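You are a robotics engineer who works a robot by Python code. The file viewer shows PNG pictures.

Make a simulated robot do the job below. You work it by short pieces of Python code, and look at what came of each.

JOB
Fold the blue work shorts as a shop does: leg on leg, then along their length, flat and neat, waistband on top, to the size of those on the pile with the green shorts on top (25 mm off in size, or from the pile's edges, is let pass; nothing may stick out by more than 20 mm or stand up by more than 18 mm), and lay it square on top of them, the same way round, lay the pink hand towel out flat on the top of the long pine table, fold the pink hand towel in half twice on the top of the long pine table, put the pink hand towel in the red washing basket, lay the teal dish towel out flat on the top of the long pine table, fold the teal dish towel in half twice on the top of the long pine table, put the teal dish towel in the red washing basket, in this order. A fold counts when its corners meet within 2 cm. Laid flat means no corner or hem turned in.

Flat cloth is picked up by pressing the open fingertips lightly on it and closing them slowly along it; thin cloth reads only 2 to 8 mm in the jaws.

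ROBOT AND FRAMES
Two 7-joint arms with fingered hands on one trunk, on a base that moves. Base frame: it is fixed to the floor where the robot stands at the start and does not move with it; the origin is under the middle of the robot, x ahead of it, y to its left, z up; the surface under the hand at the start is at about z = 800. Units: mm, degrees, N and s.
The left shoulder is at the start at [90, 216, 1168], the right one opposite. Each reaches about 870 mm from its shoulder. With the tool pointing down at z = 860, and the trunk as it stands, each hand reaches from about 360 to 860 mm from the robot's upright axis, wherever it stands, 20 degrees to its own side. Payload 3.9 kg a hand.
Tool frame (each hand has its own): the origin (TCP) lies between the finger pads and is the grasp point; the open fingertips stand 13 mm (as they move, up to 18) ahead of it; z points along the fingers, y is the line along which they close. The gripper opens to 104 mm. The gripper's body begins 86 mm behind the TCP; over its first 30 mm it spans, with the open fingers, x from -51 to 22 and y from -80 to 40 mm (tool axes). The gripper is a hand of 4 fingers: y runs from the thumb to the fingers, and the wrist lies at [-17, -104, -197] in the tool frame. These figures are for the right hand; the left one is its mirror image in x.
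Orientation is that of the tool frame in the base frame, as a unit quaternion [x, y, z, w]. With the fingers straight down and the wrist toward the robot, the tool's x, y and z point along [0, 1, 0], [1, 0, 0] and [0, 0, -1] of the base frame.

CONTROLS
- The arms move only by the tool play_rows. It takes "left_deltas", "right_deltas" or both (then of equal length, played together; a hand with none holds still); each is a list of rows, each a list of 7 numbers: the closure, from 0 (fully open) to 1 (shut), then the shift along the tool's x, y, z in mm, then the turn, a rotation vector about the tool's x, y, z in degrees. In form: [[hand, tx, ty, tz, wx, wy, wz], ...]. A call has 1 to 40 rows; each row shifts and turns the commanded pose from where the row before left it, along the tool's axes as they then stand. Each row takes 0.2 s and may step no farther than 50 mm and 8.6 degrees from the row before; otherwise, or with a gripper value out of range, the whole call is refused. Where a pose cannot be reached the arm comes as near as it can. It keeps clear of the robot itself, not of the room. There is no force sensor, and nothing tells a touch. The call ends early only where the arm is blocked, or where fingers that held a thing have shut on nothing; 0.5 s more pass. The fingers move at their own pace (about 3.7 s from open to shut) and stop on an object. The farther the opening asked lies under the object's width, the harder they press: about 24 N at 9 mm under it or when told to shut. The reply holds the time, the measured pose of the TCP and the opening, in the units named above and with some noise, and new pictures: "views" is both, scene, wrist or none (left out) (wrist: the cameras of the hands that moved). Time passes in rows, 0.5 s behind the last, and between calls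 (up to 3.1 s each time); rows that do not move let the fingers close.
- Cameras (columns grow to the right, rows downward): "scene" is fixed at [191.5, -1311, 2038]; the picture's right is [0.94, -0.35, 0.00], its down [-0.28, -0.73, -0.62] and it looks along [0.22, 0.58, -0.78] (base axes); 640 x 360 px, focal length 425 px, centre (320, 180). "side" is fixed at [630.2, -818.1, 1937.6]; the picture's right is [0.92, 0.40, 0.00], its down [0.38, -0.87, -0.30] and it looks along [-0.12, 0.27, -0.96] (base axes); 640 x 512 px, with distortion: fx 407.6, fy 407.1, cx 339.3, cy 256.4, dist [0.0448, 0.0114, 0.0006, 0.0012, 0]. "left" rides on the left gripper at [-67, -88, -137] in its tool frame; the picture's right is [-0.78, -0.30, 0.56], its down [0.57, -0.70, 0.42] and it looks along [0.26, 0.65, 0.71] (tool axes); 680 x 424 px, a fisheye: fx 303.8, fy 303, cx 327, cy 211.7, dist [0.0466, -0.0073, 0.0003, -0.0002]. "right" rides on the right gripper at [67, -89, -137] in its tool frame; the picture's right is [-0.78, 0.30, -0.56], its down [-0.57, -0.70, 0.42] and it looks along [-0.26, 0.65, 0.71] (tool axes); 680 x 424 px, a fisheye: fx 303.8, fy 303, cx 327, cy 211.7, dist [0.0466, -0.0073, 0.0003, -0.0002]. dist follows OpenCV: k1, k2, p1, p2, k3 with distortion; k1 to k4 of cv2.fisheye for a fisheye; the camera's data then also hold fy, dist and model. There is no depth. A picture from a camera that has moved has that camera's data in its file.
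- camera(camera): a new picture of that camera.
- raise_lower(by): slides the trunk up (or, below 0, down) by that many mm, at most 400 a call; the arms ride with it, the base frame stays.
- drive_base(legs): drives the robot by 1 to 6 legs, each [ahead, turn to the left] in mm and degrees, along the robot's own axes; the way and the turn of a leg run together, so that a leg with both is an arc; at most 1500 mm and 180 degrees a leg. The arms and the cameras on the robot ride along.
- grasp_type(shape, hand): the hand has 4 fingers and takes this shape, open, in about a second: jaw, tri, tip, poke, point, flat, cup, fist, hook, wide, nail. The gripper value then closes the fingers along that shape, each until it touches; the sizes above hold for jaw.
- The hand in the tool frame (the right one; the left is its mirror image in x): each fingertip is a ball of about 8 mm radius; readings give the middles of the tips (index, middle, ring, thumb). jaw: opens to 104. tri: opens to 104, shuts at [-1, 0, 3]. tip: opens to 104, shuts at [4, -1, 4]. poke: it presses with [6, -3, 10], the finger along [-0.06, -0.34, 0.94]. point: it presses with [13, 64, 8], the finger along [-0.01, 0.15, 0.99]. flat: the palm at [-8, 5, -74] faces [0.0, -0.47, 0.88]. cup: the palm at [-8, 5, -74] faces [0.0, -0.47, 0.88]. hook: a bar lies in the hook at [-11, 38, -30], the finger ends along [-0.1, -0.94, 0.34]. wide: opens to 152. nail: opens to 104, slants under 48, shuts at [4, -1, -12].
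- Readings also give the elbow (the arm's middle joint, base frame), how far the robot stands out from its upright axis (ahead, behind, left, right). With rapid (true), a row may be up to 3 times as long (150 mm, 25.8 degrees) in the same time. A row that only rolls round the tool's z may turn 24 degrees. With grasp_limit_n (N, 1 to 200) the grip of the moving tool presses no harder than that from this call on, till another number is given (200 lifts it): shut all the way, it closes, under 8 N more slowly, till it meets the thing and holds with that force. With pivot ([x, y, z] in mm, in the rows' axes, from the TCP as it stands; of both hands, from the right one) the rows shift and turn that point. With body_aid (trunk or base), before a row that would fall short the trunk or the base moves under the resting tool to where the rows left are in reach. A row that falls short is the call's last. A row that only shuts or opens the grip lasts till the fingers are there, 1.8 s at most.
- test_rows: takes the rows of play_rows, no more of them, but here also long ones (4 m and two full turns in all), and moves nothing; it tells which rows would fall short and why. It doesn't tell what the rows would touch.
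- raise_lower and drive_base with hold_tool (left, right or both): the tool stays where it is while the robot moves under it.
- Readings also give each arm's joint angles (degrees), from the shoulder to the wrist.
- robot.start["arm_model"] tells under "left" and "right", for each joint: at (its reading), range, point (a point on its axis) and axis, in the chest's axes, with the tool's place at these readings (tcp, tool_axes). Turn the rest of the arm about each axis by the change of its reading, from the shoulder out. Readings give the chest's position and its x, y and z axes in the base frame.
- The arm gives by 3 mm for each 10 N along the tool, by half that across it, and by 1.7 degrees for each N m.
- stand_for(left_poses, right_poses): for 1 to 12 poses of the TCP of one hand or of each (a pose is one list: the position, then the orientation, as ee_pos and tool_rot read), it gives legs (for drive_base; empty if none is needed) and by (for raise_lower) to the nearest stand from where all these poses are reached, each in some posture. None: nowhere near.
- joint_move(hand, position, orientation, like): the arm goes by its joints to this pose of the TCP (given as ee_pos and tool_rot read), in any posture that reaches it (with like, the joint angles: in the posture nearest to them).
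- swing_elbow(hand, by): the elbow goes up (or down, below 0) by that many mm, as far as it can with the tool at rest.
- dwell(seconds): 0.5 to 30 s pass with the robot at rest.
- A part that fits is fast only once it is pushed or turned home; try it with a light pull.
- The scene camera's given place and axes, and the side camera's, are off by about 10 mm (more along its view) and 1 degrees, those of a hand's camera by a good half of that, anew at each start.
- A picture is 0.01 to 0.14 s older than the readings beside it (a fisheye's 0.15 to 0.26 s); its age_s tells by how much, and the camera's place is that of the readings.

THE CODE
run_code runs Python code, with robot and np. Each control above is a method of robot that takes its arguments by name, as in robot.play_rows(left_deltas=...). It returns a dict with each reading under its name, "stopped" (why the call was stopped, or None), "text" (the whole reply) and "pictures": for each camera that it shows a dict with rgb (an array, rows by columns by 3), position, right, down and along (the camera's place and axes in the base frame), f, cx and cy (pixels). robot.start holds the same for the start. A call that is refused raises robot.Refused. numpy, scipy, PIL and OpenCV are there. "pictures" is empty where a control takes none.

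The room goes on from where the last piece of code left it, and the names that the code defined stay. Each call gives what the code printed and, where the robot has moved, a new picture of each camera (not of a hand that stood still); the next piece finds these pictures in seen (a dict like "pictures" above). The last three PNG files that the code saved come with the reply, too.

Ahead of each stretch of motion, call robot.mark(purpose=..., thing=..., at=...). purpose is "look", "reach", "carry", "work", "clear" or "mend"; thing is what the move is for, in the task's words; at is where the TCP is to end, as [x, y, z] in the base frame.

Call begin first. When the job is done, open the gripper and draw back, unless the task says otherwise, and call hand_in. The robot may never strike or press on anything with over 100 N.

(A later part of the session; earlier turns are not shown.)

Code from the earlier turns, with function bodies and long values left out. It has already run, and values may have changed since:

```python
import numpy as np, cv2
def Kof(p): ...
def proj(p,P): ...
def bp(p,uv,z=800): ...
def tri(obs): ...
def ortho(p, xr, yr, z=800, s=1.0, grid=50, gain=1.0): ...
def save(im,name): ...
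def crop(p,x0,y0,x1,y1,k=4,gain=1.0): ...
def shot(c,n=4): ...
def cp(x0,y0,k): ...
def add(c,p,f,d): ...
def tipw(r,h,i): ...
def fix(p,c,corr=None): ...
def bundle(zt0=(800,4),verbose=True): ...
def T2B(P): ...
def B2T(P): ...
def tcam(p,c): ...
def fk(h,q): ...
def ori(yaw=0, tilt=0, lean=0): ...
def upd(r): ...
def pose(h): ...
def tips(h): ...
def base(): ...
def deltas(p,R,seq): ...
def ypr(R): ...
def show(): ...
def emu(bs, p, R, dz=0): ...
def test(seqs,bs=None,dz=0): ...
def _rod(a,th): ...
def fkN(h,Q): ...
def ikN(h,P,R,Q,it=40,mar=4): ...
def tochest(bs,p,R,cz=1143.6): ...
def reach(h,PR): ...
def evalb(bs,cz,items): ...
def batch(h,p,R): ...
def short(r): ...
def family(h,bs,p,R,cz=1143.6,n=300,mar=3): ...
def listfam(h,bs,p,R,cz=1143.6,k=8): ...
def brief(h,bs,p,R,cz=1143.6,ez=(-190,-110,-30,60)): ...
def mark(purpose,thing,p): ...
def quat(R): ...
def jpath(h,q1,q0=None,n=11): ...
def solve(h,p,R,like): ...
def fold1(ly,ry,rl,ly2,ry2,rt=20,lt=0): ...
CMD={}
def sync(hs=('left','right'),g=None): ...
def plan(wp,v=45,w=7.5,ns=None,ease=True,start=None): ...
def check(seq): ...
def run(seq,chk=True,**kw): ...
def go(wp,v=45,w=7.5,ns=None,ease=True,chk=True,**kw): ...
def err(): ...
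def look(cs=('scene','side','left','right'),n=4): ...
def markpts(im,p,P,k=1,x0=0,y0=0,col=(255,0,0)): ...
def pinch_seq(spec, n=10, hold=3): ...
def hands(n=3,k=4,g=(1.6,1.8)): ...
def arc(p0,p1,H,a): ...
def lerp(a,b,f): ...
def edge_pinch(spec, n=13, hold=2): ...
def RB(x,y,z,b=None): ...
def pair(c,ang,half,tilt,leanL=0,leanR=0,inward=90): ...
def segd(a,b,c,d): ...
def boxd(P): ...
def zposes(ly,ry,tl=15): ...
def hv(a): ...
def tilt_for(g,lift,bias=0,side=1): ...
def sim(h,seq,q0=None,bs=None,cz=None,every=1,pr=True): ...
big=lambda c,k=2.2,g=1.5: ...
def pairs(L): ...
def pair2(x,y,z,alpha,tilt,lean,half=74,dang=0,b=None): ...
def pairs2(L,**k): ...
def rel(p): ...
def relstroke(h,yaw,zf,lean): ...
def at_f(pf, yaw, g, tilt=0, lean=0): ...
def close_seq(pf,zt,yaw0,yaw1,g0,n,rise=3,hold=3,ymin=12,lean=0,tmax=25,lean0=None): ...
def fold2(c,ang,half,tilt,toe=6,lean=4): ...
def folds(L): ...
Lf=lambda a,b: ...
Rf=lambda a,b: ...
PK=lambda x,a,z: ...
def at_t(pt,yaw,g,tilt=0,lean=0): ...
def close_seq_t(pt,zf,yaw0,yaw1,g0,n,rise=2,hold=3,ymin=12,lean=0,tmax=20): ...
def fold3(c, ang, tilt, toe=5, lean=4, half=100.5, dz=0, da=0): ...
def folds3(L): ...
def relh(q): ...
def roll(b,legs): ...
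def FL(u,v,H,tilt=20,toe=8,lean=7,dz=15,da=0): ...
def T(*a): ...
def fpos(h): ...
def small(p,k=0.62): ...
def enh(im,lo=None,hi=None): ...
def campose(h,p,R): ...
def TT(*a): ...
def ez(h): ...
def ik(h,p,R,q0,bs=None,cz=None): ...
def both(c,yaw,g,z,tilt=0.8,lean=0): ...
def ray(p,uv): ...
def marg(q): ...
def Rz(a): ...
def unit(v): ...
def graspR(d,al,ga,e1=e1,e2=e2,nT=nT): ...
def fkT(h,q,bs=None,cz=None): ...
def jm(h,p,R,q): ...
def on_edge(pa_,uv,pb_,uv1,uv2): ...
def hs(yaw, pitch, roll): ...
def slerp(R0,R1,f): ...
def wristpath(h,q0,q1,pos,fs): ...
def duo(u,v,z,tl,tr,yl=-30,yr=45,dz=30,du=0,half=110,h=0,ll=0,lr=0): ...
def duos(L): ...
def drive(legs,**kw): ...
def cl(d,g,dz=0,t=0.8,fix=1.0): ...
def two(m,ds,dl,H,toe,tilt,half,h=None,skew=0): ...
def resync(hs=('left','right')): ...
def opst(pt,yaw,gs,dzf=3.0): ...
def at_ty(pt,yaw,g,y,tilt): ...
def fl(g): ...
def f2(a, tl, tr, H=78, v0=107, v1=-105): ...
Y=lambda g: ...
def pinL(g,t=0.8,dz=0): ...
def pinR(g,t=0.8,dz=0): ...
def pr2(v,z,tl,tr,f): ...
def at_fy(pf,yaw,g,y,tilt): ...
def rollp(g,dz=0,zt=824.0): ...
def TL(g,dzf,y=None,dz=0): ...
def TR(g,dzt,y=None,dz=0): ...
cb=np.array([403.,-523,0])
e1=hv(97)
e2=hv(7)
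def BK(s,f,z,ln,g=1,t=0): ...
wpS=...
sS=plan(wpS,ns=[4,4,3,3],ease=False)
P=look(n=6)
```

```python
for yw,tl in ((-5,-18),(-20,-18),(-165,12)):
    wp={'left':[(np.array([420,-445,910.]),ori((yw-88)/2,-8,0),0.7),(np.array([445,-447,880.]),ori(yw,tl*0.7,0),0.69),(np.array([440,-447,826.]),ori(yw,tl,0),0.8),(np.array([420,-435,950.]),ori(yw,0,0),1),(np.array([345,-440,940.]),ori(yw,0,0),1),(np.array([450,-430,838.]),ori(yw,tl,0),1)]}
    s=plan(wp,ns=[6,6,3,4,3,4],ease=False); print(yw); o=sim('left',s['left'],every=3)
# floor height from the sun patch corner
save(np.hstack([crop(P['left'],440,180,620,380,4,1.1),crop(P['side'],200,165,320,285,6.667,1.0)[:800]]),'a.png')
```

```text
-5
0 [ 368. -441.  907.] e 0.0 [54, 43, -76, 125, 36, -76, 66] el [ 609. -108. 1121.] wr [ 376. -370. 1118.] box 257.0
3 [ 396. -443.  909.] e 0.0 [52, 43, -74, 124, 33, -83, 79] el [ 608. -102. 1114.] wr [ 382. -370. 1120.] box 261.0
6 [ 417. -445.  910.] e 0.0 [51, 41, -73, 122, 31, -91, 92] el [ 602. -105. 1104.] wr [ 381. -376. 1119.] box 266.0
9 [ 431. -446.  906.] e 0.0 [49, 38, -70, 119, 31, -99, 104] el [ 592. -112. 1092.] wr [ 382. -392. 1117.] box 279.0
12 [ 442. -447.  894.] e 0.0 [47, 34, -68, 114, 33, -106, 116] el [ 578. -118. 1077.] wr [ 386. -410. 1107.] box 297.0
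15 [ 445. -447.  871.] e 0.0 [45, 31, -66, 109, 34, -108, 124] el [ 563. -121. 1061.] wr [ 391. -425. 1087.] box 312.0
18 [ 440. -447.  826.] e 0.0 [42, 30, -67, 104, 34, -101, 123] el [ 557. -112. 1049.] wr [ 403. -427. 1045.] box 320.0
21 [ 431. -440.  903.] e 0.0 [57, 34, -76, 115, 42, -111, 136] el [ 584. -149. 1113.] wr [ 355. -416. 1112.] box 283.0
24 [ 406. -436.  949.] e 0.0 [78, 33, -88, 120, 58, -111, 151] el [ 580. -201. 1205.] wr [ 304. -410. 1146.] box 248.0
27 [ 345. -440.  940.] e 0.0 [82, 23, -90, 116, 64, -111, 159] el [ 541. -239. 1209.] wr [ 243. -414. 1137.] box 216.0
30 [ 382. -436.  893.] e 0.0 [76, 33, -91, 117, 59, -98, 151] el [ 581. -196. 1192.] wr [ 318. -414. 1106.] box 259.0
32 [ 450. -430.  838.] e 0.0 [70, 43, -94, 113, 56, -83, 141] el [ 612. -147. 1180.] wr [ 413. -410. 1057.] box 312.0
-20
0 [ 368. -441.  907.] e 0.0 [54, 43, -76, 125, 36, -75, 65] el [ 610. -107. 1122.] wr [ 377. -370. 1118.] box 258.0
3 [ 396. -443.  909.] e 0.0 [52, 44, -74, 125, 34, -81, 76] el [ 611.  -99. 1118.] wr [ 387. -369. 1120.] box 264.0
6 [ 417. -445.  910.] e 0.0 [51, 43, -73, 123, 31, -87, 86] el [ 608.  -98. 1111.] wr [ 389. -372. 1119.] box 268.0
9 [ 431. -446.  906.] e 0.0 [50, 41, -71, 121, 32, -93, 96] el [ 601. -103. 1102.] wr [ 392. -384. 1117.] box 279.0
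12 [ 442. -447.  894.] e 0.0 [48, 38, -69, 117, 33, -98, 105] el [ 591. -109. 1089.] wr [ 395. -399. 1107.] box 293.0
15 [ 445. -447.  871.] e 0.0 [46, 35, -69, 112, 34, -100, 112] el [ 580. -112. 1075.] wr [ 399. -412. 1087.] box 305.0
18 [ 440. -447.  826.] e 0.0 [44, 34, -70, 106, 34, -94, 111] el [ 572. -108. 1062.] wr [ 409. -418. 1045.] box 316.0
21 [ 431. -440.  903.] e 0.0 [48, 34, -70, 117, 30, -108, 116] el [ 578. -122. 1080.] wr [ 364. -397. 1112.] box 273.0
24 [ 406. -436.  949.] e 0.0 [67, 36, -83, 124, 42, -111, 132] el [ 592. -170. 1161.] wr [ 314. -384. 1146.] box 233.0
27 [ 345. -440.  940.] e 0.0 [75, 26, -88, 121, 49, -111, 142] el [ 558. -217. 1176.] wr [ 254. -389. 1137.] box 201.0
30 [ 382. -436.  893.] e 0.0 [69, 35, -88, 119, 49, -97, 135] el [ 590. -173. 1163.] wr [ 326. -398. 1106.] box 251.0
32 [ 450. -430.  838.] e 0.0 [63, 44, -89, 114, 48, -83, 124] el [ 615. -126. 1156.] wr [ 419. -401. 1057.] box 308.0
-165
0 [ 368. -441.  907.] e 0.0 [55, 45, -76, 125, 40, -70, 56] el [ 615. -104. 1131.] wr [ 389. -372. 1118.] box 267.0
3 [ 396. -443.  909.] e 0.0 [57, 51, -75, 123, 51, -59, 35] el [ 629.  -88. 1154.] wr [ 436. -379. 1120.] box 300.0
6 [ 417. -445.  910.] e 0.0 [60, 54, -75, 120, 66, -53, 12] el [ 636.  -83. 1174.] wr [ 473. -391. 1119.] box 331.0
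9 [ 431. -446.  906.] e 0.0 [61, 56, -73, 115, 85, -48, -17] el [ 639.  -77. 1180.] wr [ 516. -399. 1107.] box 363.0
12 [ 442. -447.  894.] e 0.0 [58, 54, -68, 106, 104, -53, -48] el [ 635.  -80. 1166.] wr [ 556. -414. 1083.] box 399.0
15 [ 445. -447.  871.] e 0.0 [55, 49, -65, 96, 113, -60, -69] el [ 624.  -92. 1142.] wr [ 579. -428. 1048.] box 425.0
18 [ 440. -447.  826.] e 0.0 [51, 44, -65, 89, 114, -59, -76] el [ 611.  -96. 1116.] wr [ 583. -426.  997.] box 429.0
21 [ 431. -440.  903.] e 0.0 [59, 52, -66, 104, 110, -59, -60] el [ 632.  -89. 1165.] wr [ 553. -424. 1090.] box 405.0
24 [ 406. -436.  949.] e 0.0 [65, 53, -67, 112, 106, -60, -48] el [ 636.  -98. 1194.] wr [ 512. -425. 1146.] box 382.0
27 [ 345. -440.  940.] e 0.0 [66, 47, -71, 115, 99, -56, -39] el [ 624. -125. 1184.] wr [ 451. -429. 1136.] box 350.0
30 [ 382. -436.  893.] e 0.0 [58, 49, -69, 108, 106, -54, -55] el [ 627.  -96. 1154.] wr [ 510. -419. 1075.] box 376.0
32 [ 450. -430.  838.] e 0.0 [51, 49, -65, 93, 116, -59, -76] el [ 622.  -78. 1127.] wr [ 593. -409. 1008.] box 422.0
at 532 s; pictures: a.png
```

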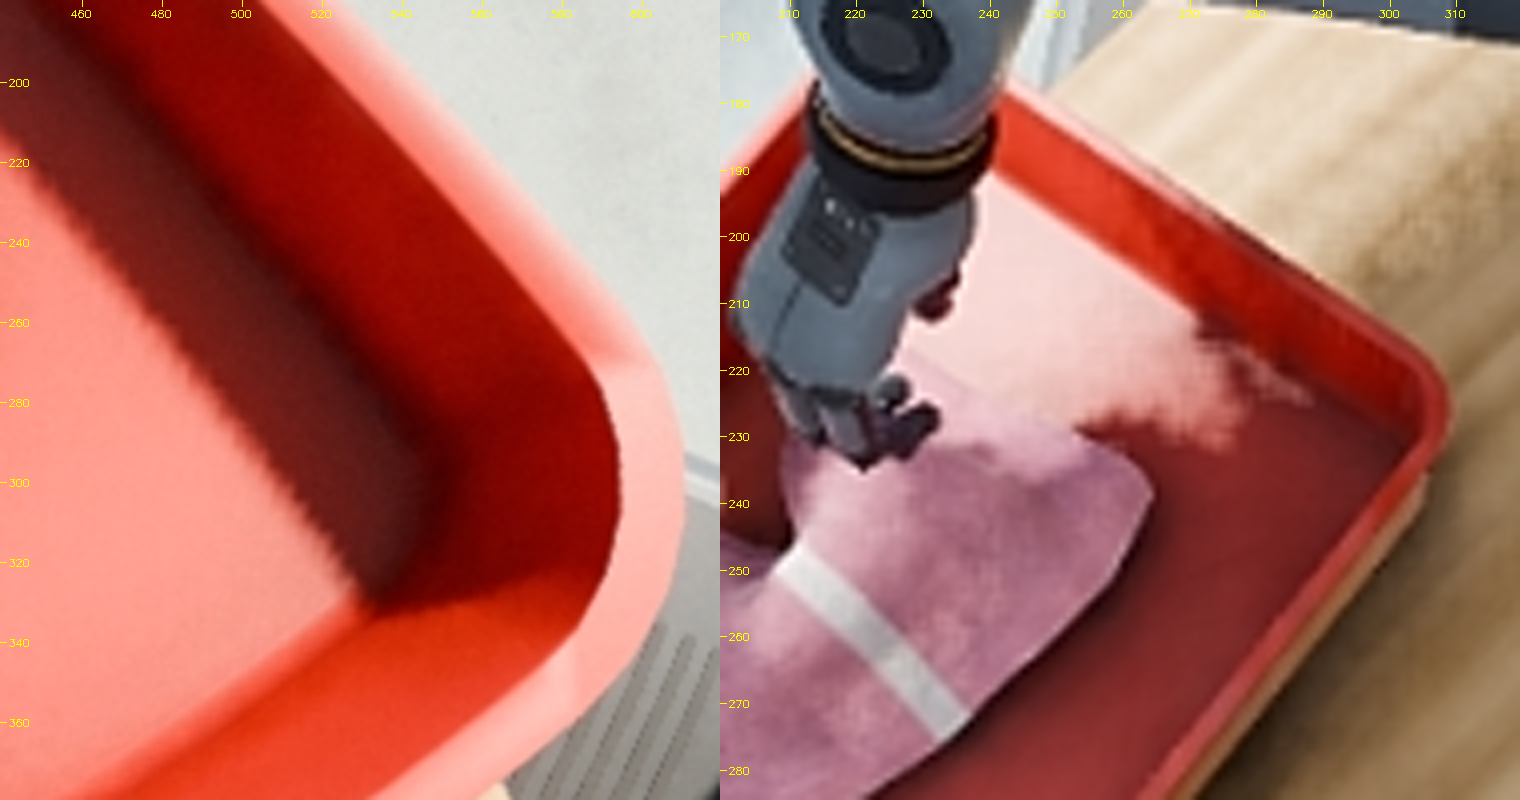

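```python
pfL=np.array([424.5,-447,825.8]); ptR=np.array([404,-620,826.6])
def EL(g,dz=0,t=13.5,y=None): return at_fy(pfL+[0,0,dz],-168,g,Y(g) if y is None else y,t)
def ER(g,dz=0,t=-12.5,y=None): return at_ty(ptR+[0,0,dz],-15,g,Y(g) if y is None else y,t)
wp={'left':[(np.array([415,-445,905.]),ori(-135,0,0),0.68),EL(0.66,40,12),EL(0.66,26)],'right':[(np.array([395,-622,890.]),ori(-15,-5,0),0.66),ER(0.66,40),ER(0.66,26)]}
s=plan(wp,ns=[6,5,2],ease=False)
mark('mend','pink hand towel',ER(0.66)[0])
r=run(s); err()
P=look(n=6)
save(np.hstack([ortho(P['left'],(280,560),(-720,-360),818,2,50,1.2),ortho(P['right'],(280,560),(-720,-360),818,2,50,1.1)]),'a.png')
save(np.vstack([big('left',1.3,1.3),big('right',1.3,1.2)]),'b.png')
```

```text
left cmd [ 450.4 -441.5  849.3] g 0.66 err [-3.  -1.6 -0.2] rot [ 0.1 -0.4  0.3] gap 33.9 
    tipsT [[421.2, -439.0, 851.5], [424.7, -458.4, 850.8], [429.7, -479.4, 853.7], [471.8, -438.3, 840.6]] 
    tool [[-9.3, 24.8, 3.5], [10.4, 25.1, 4.2], [32.0, 25.2, 1.1], [0.3, -26.1, 2.5]]
right cmd [ 429.5 -626.8  849.8] g 0.66 err [-2.8 -0.3  1.5] rot [-0.   0.2 -0.2] gap 36.5 
    tipsT [[452.4, -624.9, 841.3], [447.3, -644.0, 842.2], [443.1, -664.2, 845.7], [400.1, -620.1, 853.9]] 
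    tool [[8.8, 25.9, 4.5], [-11.0, 25.7, 3.6], [-31.6, 26.0, -0.1], [0.0, -27.3, 3.4]]
at 536 s; pictures: scene, right, left, side, a.png, b.png
```

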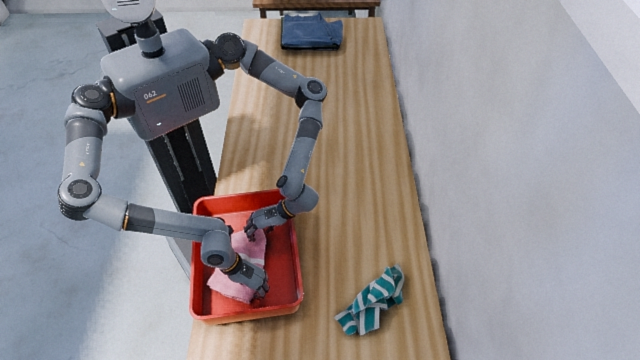

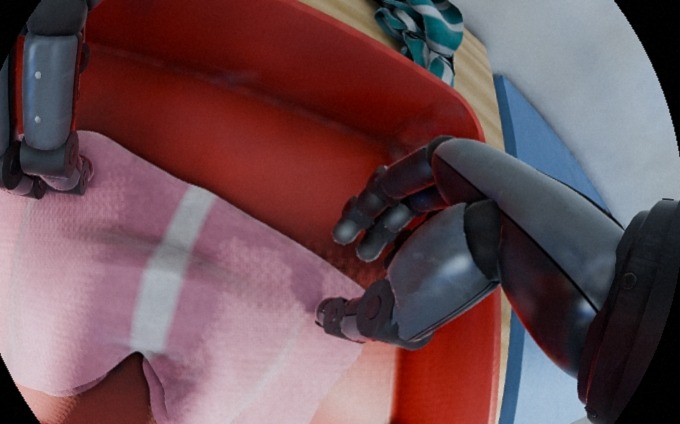

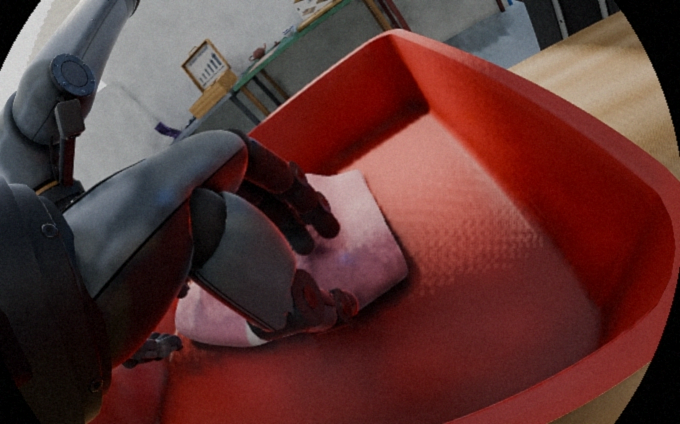

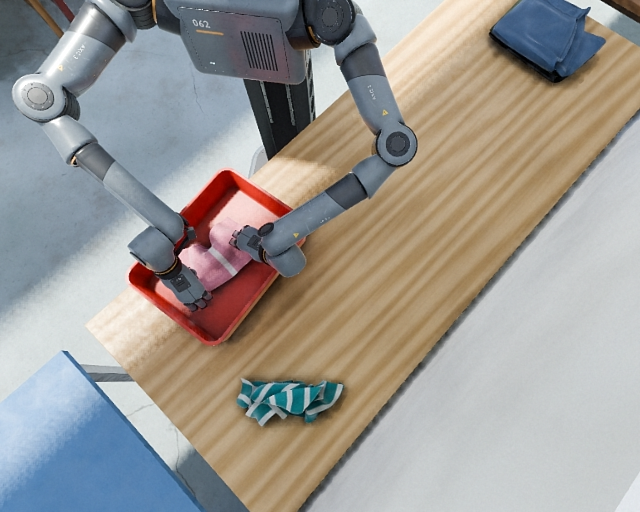

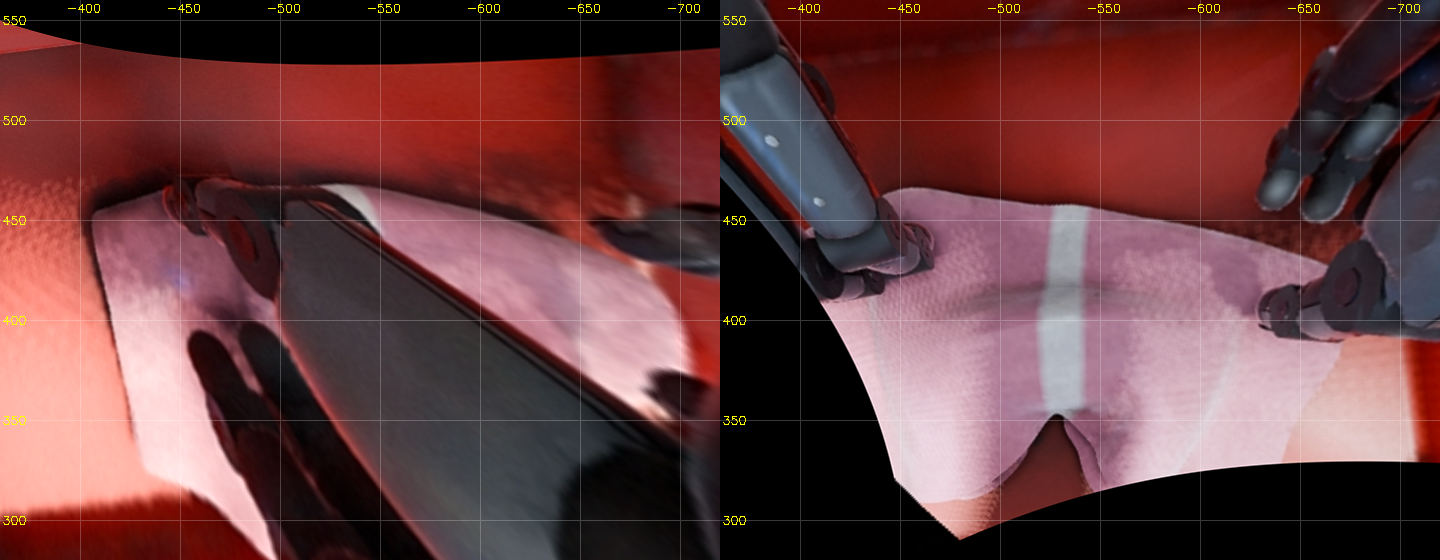

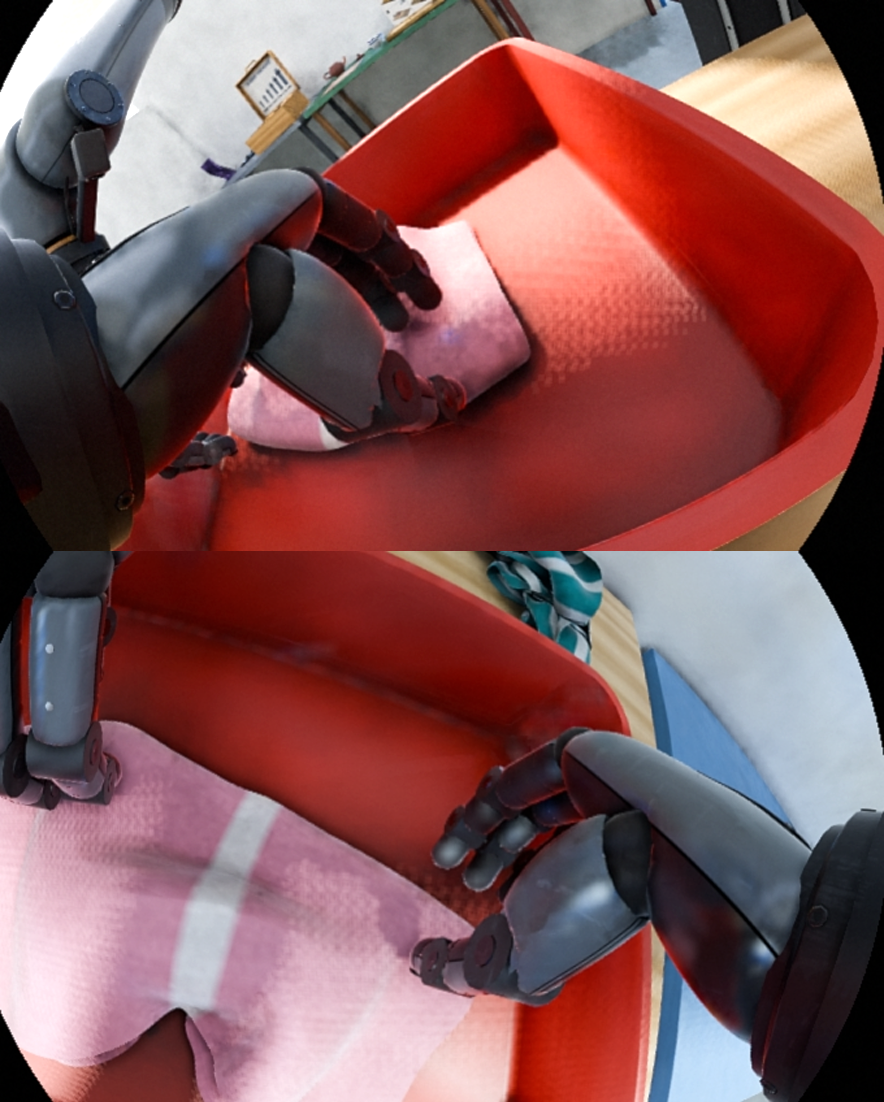

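```python
s=plan({'left':[EL(0.64,8),EL(0.64)],'right':[ER(0.64,8),ER(0.64)]},ns=[2,2],ease=False)
r=run(s); err()
gs=[0.68,0.72,0.76]
s={'left':[EL(g,0,t) for g,t in zip(gs,(14,14.5,15))],'right':[ER(g,0,-t) for g,t in zip(gs,(13,14.5,16))]}
r=run(s); err()
P=look(n=4)
save(np.vstack([big('left',1.3,1.3),big('right',1.3,1.2)]),'b.png')
```

```text
left cmd [ 451.4 -441.3  823.1] g 0.64 err [-3.3 -1.2  1.3] rot [ 0.1 -0.4  0.3] gap 35.7 
    tipsT [[420.7, -438.3, 827.0], [423.7, -458.4, 826.6], [429.5, -478.7, 829.7], [473.5, -437.5, 815.0]] 
    tool [[-9.7, 25.9, 3.6], [10.6, 26.9, 4.1], [31.7, 26.1, 0.6], [0.3, -27.3, 3.1]]
right cmd [ 430.4 -627.1  823.6] g 0.64 err [-3.5 -0.3  2.1] rot [-0.   0.2 -0.2] gap 38.3 
    tipsT [[454.1, -625.6, 816.5], [448.8, -644.5, 815.7], [444.3, -665.3, 819.7], [399.9, -620.8, 828.8]] 
    tool [[8.7, 27.2, 3.4], [-11.0, 27.1, 4.2], [-32.2, 27.2, 0.0], [-0.6, -27.8, 3.0]]
left cmd [ 445.5 -442.5  824. ] g 0.76 err [-2.9 -0.6  0.9] rot [-0.  -0.5  0.2] gap 26.4 
    tipsT [[423.3, -438.8, 827.3], [424.2, -458.2, 826.8], [431.7, -477.3, 829.5], [455.3, -440.9, 820.2]] 
    tool [[-8.2, 18.0, 2.4], [11.0, 20.9, 3.6], [31.2, 18.3, -0.1], [0.4, -13.6, 1.2]]
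right cmd [ 424.5 -625.5  823.6] g 0.76 err [-3.4 -0.2  2.6] rot [-0.1 -0.1  0. ] gap 26.1 
    tipsT [[438.8, -622.1, 819.2], [435.8, -640.8, 818.2], [430.4, -660.6, 821.2], [410.4, -621.6, 829.9]] 
    tool [[8.1, 17.4, 2.3], [-10.8, 19.6, 2.7], [-31.3, 18.7, -0.1], [1.2, -12.0, -0.4]]
at 538 s; pictures: scene, right, left, side, b.png
```

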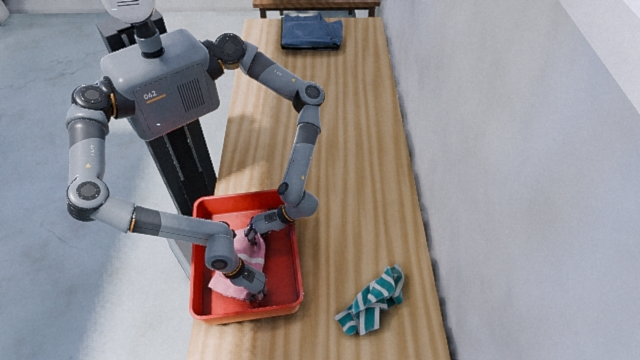

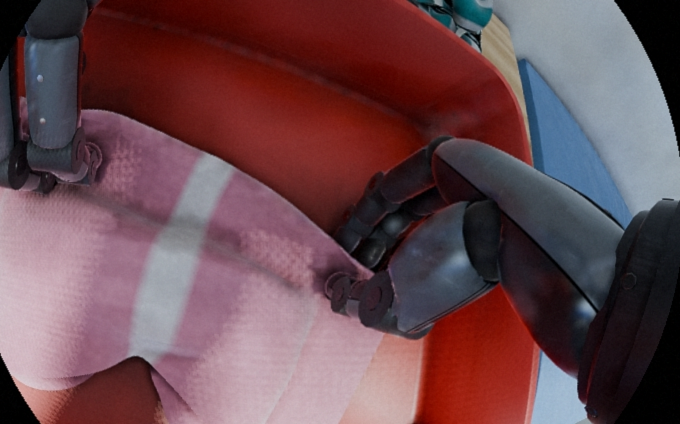

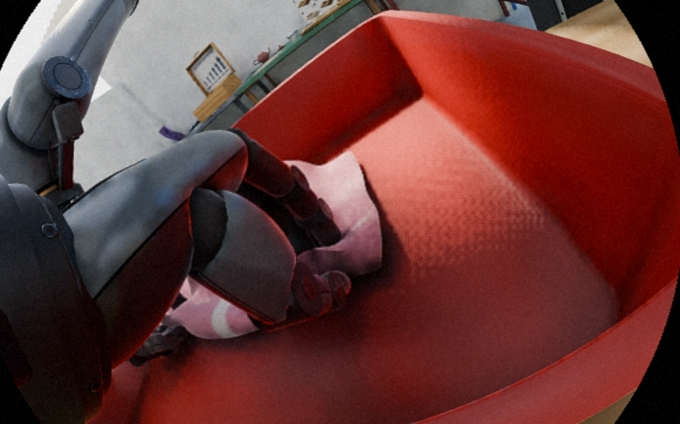

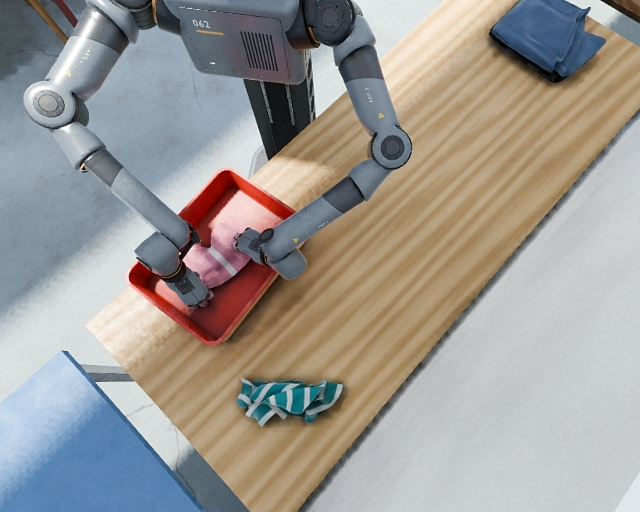

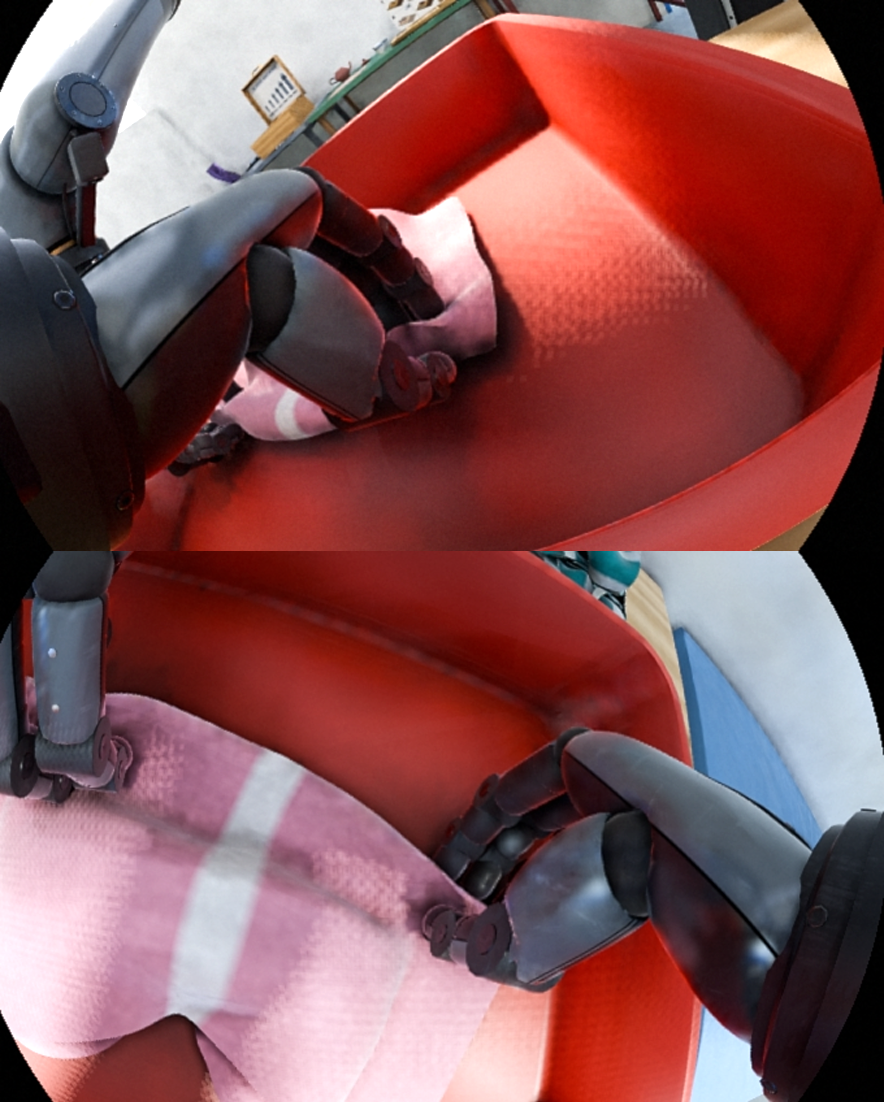

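```python
pL=CMD['left'][0].copy(); pR=CMD['right'][0].copy()
def HB(f,z,tl,tr,sl=88,sr=-98,yl=-172,yr=5):
    return (cb+e1*sl+e2*(f+3.5)+[0,0,z],ori(yl,tl,0),1),(cb+e1*sr+e2*(f+3.5)+[0,0,z],ori(yr,tr,0),1)
s={'left':[(pL+[-1,0,d],ori(-168,15,0),g) for g,d in ((0.84,0.5),(0.92,1),(1,1.5),(1,2))],'right':[(pR+[-1,0,d],ori(-15,-16,0),g) for g,d in ((0.84,0.5),(0.92,1),(1,1.5),(1,2))]}
a=HB(15,880,8,-8,86,-99,-170,-5); b=HB(-25,962,0,0)
t=plan({'left':[a[0],b[0]],'right':[a[1],b[1]]},ns=[4,4],ease=False,start={h:s[h][-1] for h in s})
for h in s: s[h]+=t[h]
r=run(s,grasp_limit_n=15); err()
P=look(n=4)
save(np.vstack([big('left',1.3,1.3),big('right',1.3,1.2)]),'b.png')
save(np.hstack([crop(P['side'],120,160,320,350,3.5,1.1),crop(P['scene'],160,140,360,330,3.5,1.1)]),'a.png')
```

```text
left cmd [ 370.9 -438.3  962. ] g 1.00 err [-3.1 -1.6  0.6] rot [-0.2 -0.1  0.3] gap 13.3 
    tipsT [[355.3, -432.9, 959.2], [355.6, -452.5, 960.1], [363.3, -471.9, 962.3], [377.5, -437.8, 961.6]] 
    tool [[-8.6, 11.5, 3.5], [10.9, 13.8, 2.5], [31.2, 8.8, 0.2], [-0.7, -9.9, 1.0]]
right cmd [ 393.6 -622.9  962. ] g 1.00 err [-4.  -1.3  2.8] rot [0.3 0.1 0. ] gap 12.8 
    tipsT [[403.5, -615.7, 961.1], [404.6, -633.9, 960.0], [400.9, -653.4, 963.1], [381.3, -623.5, 965.1]] 
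    tool [[7.2, 14.6, 3.6], [-11.0, 14.1, 4.7], [-30.1, 8.7, 1.6], [1.4, -8.2, -0.2]]
at 545 s; pictures: scene, right, left, side, b.png, a.png
```

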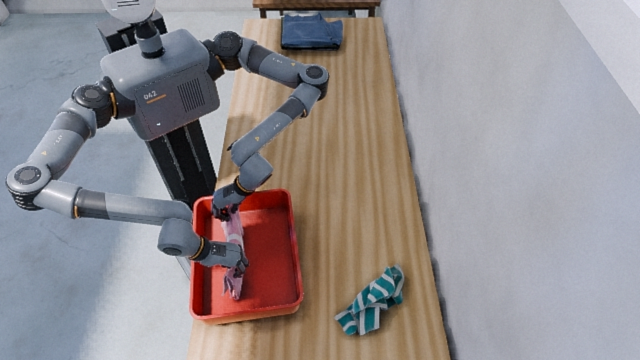

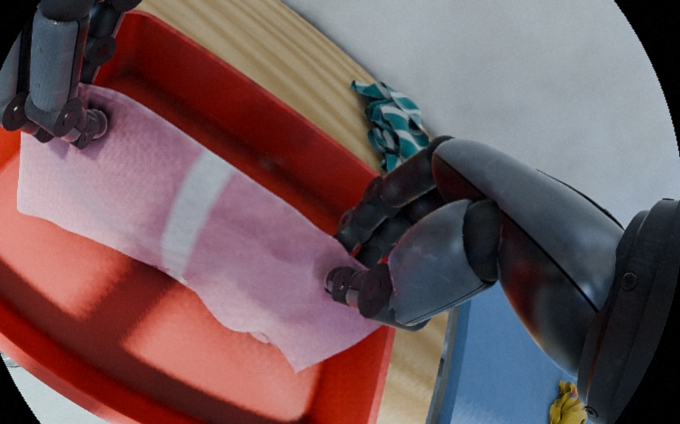

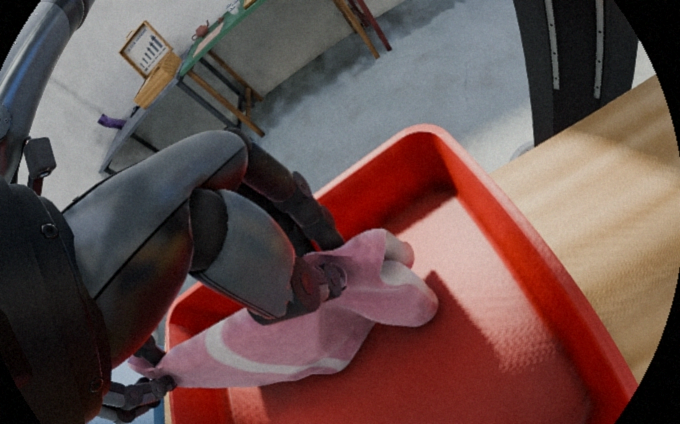

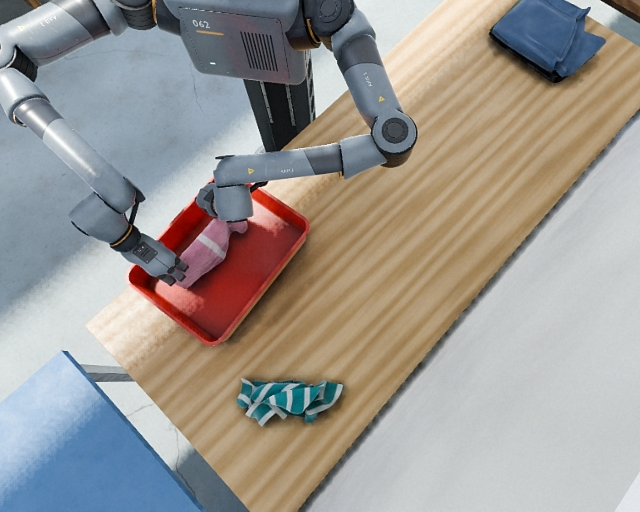

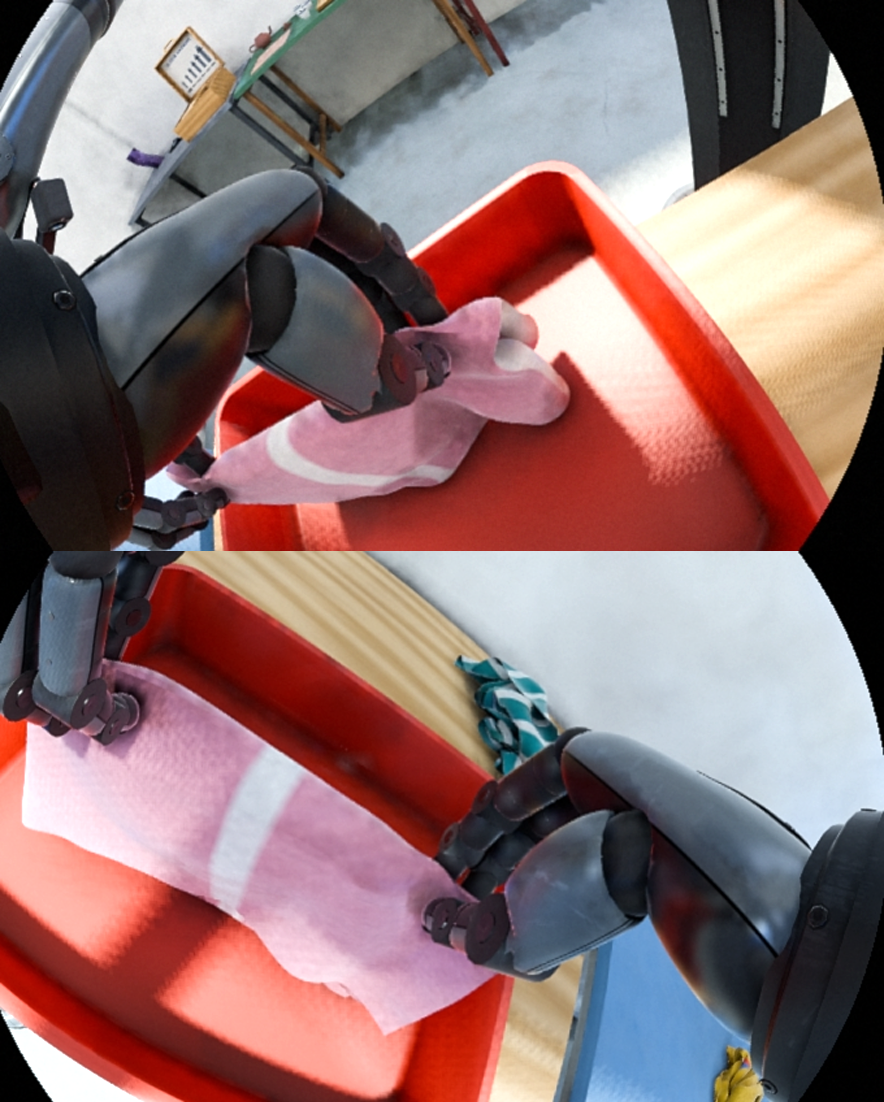

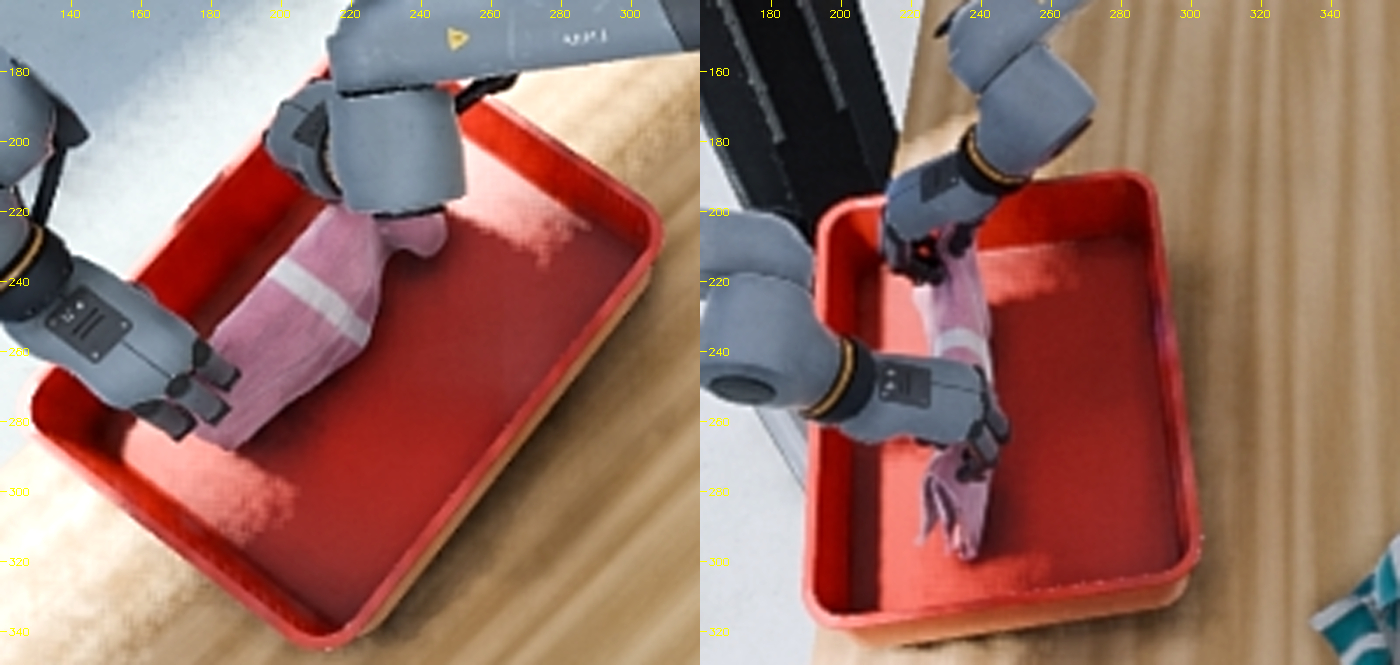

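```python
L=[HB(-60,962,0,0,89,-99),HB(-95,958,0,0,90,-99),HB(-112,948,0,0,90,-100),HB(-108,938,0,0,90,-100),HB(-94,926,1,-2,90,-100),HB(-76,912,2,-4,90,-100),HB(-56,897,3,-6,90,-100),HB(-35,882,4,-8,90,-100),HB(-14,868,5,-10,90,-100),HB(6,856,6,-12,90,-100),HB(24,846,7,-14,90,-100),HB(37,839,8,-15,90,-100),HB(44,834,8,-16,90,-100)]
s=duos(L)
r=run(s); err()
P=look(n=4)
save(np.vstack([big('left',1.3,1.3),big('right',1.3,1.2)]),'b.png')
save(np.hstack([crop(P['side'],120,160,320,350,3.5,1.1),crop(P['scene'],160,140,360,330,3.5,1.1)]),'a.png')
```

```text
left cmd [ 439.2 -427.9  834. ] g 1.00 err [-3.3 -2.   0.1] rot [-0.1 -0.4  0.2] gap 12.8 
    tipsT [[423.0, -422.9, 832.3], [423.5, -442.5, 833.5], [431.4, -462.0, 834.9], [445.4, -427.8, 831.7]] 
    tool [[-8.6, 11.5, 3.5], [10.9, 13.8, 2.5], [31.2, 8.8, 0.2], [-0.7, -9.9, 1.0]]
right cmd [ 462.3 -616.5  834. ] g 1.00 err [-3.6 -1.1  1.4] rot [-0.   0.   0.2] gap 9.9 
    tipsT [[469.9, -608.2, 828.2], [470.9, -627.5, 827.6], [468.2, -647.5, 832.6], [449.9, -616.7, 837.1]] 
    tool [[8.4, 13.4, 3.6], [-10.9, 13.0, 4.4], [-30.6, 7.4, 0.8], [1.6, -8.9, 0.8]]
at 548 s; pictures: scene, right, left, side, b.png, a.png
```

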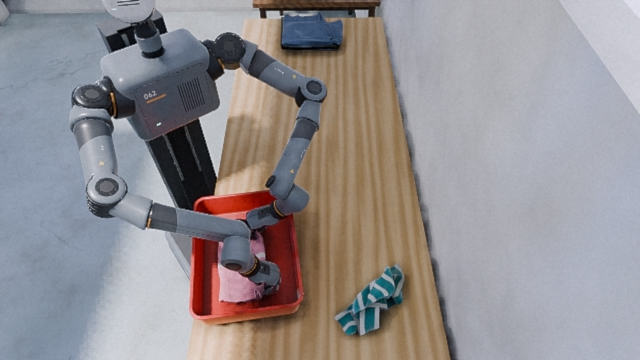

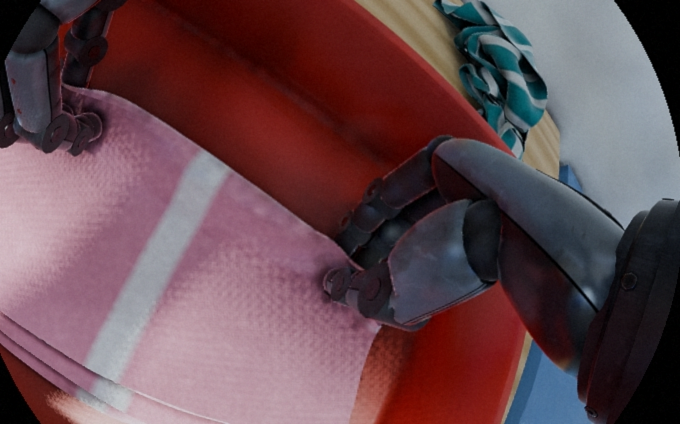

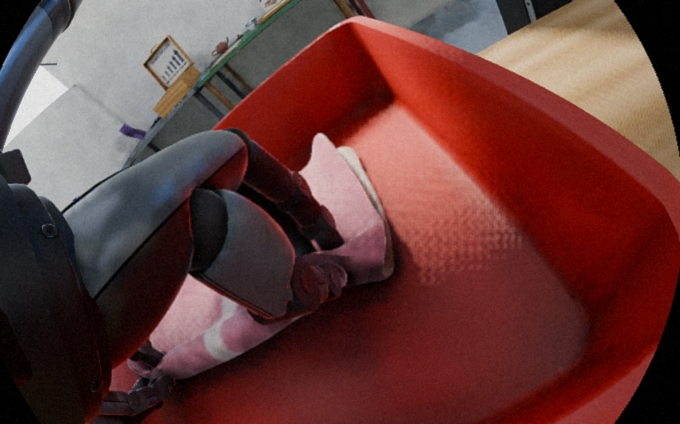

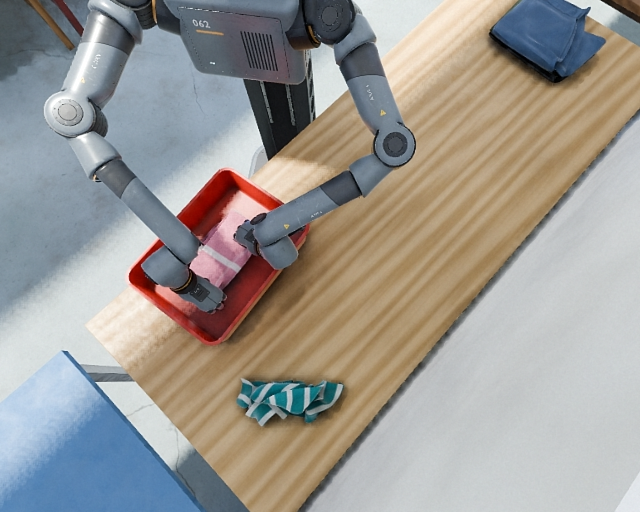

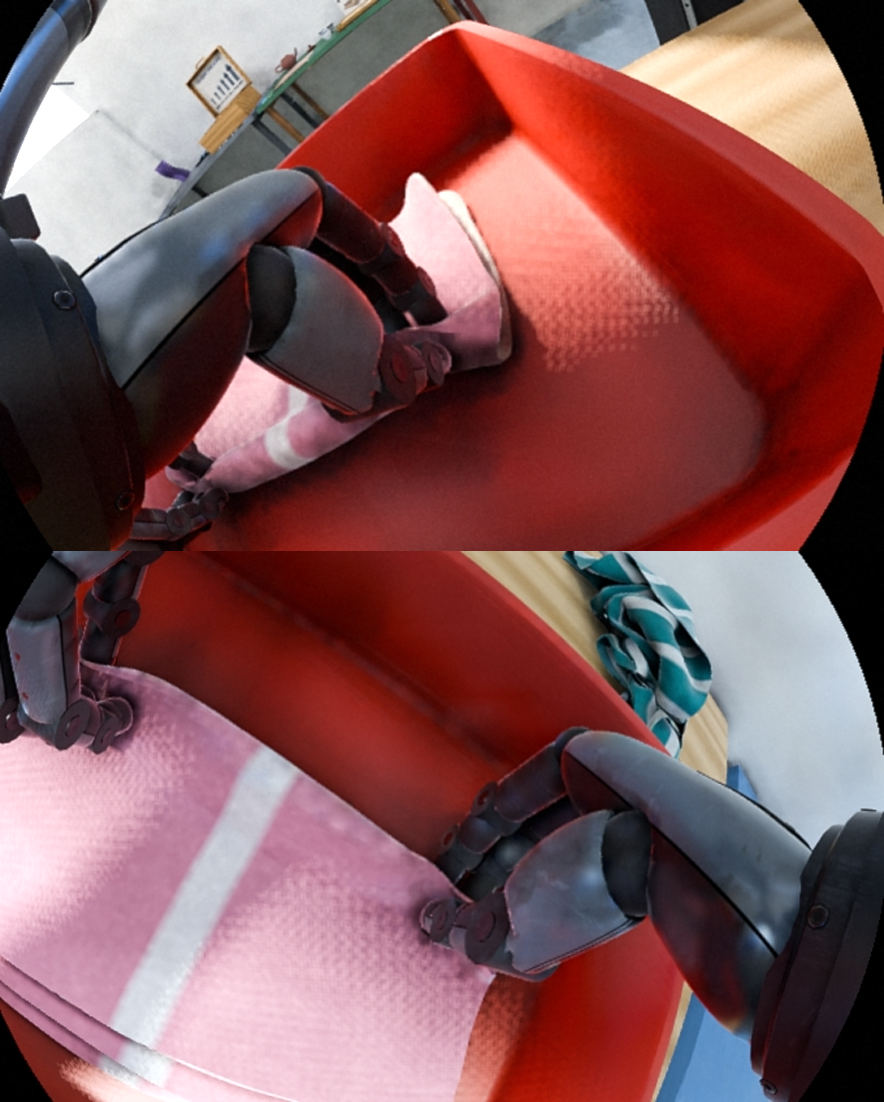

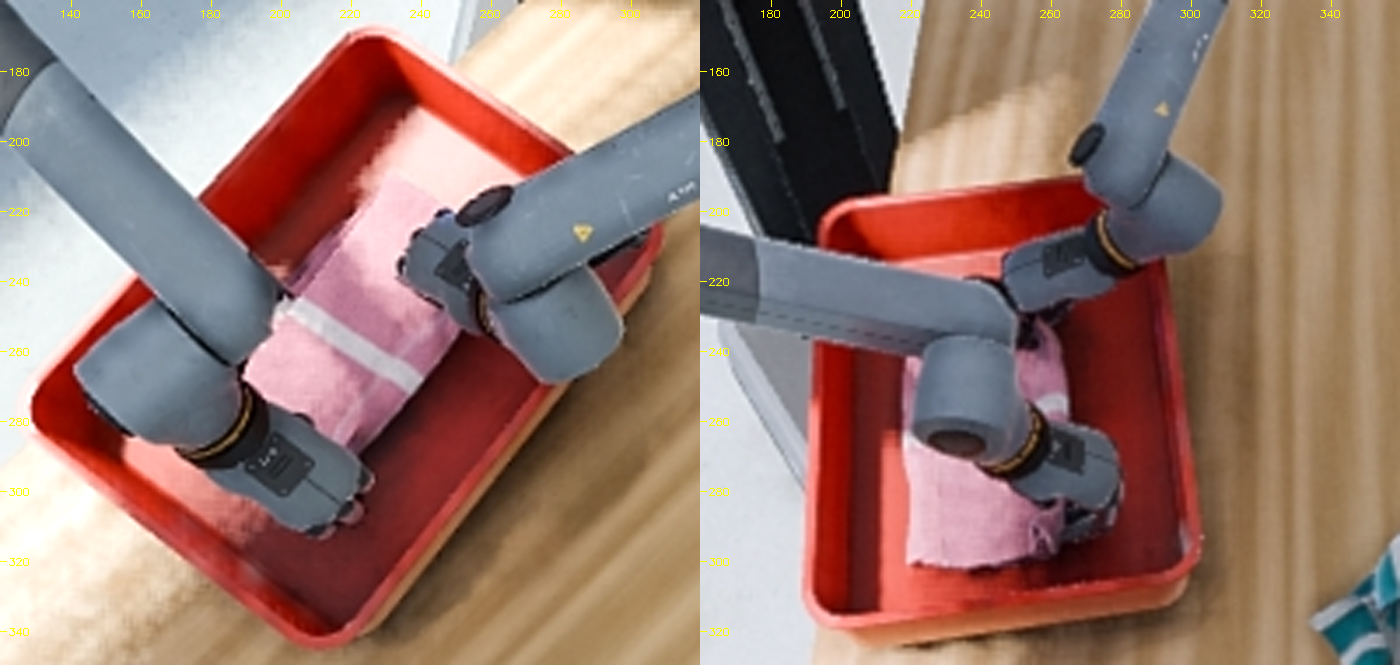

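```python
pL=CMD['left'][0].copy(); pR=CMD['right'][0].copy()
wp={'left':[(pL+e2*4+[0,0,2],ori(-172,6,0),0.78),(pL+e2*9+[0,0,8],ori(-172,2,0),0.56),(pL+e2*12+[0,0,45],ori(-168,0,0),0.5),(np.array([520,-370,965.]),ori(-135,0,0),0.5),(np.array([640,-290,975.]),ori(-100,0,0),0.5)],
    'right':[(pR+e2*4+[0,0,2],ori(5,-10,0),0.78),(pR+e2*9+[0,0,8],ori(5,-3,0),0.56),(pR+e2*12+[0,0,45],ori(5,0,0),0.5),(np.array([470,-590,925.]),ori(5,0,0),0.6),(np.array([470,-540,945.]),ori(5,0,0),0.7)]}
s=plan(wp,ns=[4,4,2,5,5],ease=False)
o=sim('left',s['left'],every=4)
mark('clear','pink hand towel',s['right'][-1][0])
r=run(s); err()
P=look(n=6)
save(np.hstack([ortho(P['side'],(200,620),(-770,-290),815,1.6,50,1.1),ortho(P['scene'],(200,620),(-770,-290),815,1.6,50,1.1)]),'a.png')
save(big('right',1.6,1.1),'b.png')
save(np.hstack([ortho(P['side'],(180,680),(-800,-250),890,1.2,50,1.0),ortho(P['scene'],(180,680),(-800,-250),890,1.2,50,1.0)]),'c.png')
```

```text
0 [ 440. -428.  834.] e 0.0 [55, 47, -69, 93, 114, -62, -77] el [ 619.  -98. 1135.] wr [ 570. -426. 1015.] box 420.0
4 [ 444. -427.  837.] e 0.0 [56, 47, -70, 95, 111, -61, -74] el [ 621.  -99. 1141.] wr [ 567. -427. 1023.] box 417.0
8 [ 449. -427.  857.] e 0.0 [59, 50, -72, 100, 108, -60, -67] el [ 628.  -96. 1158.] wr [ 559. -424. 1051.] box 409.0
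12 [ 484. -399.  941.] e 0.0 [61, 69, -68, 119, 106, -51, -42] el [ 652.  -22. 1217.] wr [ 582. -358. 1137.] box 375.0
16 [ 561. -341.  971.] e 0.0 [56, 92, -67, 131, 101, -39, -22] el [ 638.   76. 1273.] wr [ 629. -260. 1168.] box 357.0
19 [ 640. -290.  975.] e 0.0 [52, 106, -68, 132, 98, -30, -10] el [ 609.  128. 1310.] wr [ 675. -190. 1171.] box 375.0
left cmd [ 640. -290.  975.] g 0.50 err [-2.4 -3.2 -0.2] rot [0.  0.  0.2] gap 49.9 
    tipsT [[620.8, -324.6, 970.0], [642.7, -329.2, 970.6], [662.7, -332.7, 974.9], [644.1, -259.3, 971.2]] 
    tool [[-11.0, 33.9, 4.8], [11.3, 34.6, 4.2], [31.6, 34.5, -0.1], [0.4, -34.5, 3.6]]
right cmd [ 470. -540.  945.] g 0.70 err [-3.  -1.6  1.4] rot [0.3 0.2 0. ] gap 31.3 
    tipsT [[489.2, -530.5, 942.2], [490.7, -550.7, 942.7], [493.4, -571.4, 945.8], [443.2, -543.5, 943.3]] 
    tool [[9.1, 23.1, 4.1], [-11.1, 22.9, 3.6], [-32.0, 23.8, 0.4], [0.1, -23.8, 3.2]]
at 553 s; pictures: scene, right, left, side, a.png, b.png, c.png
```

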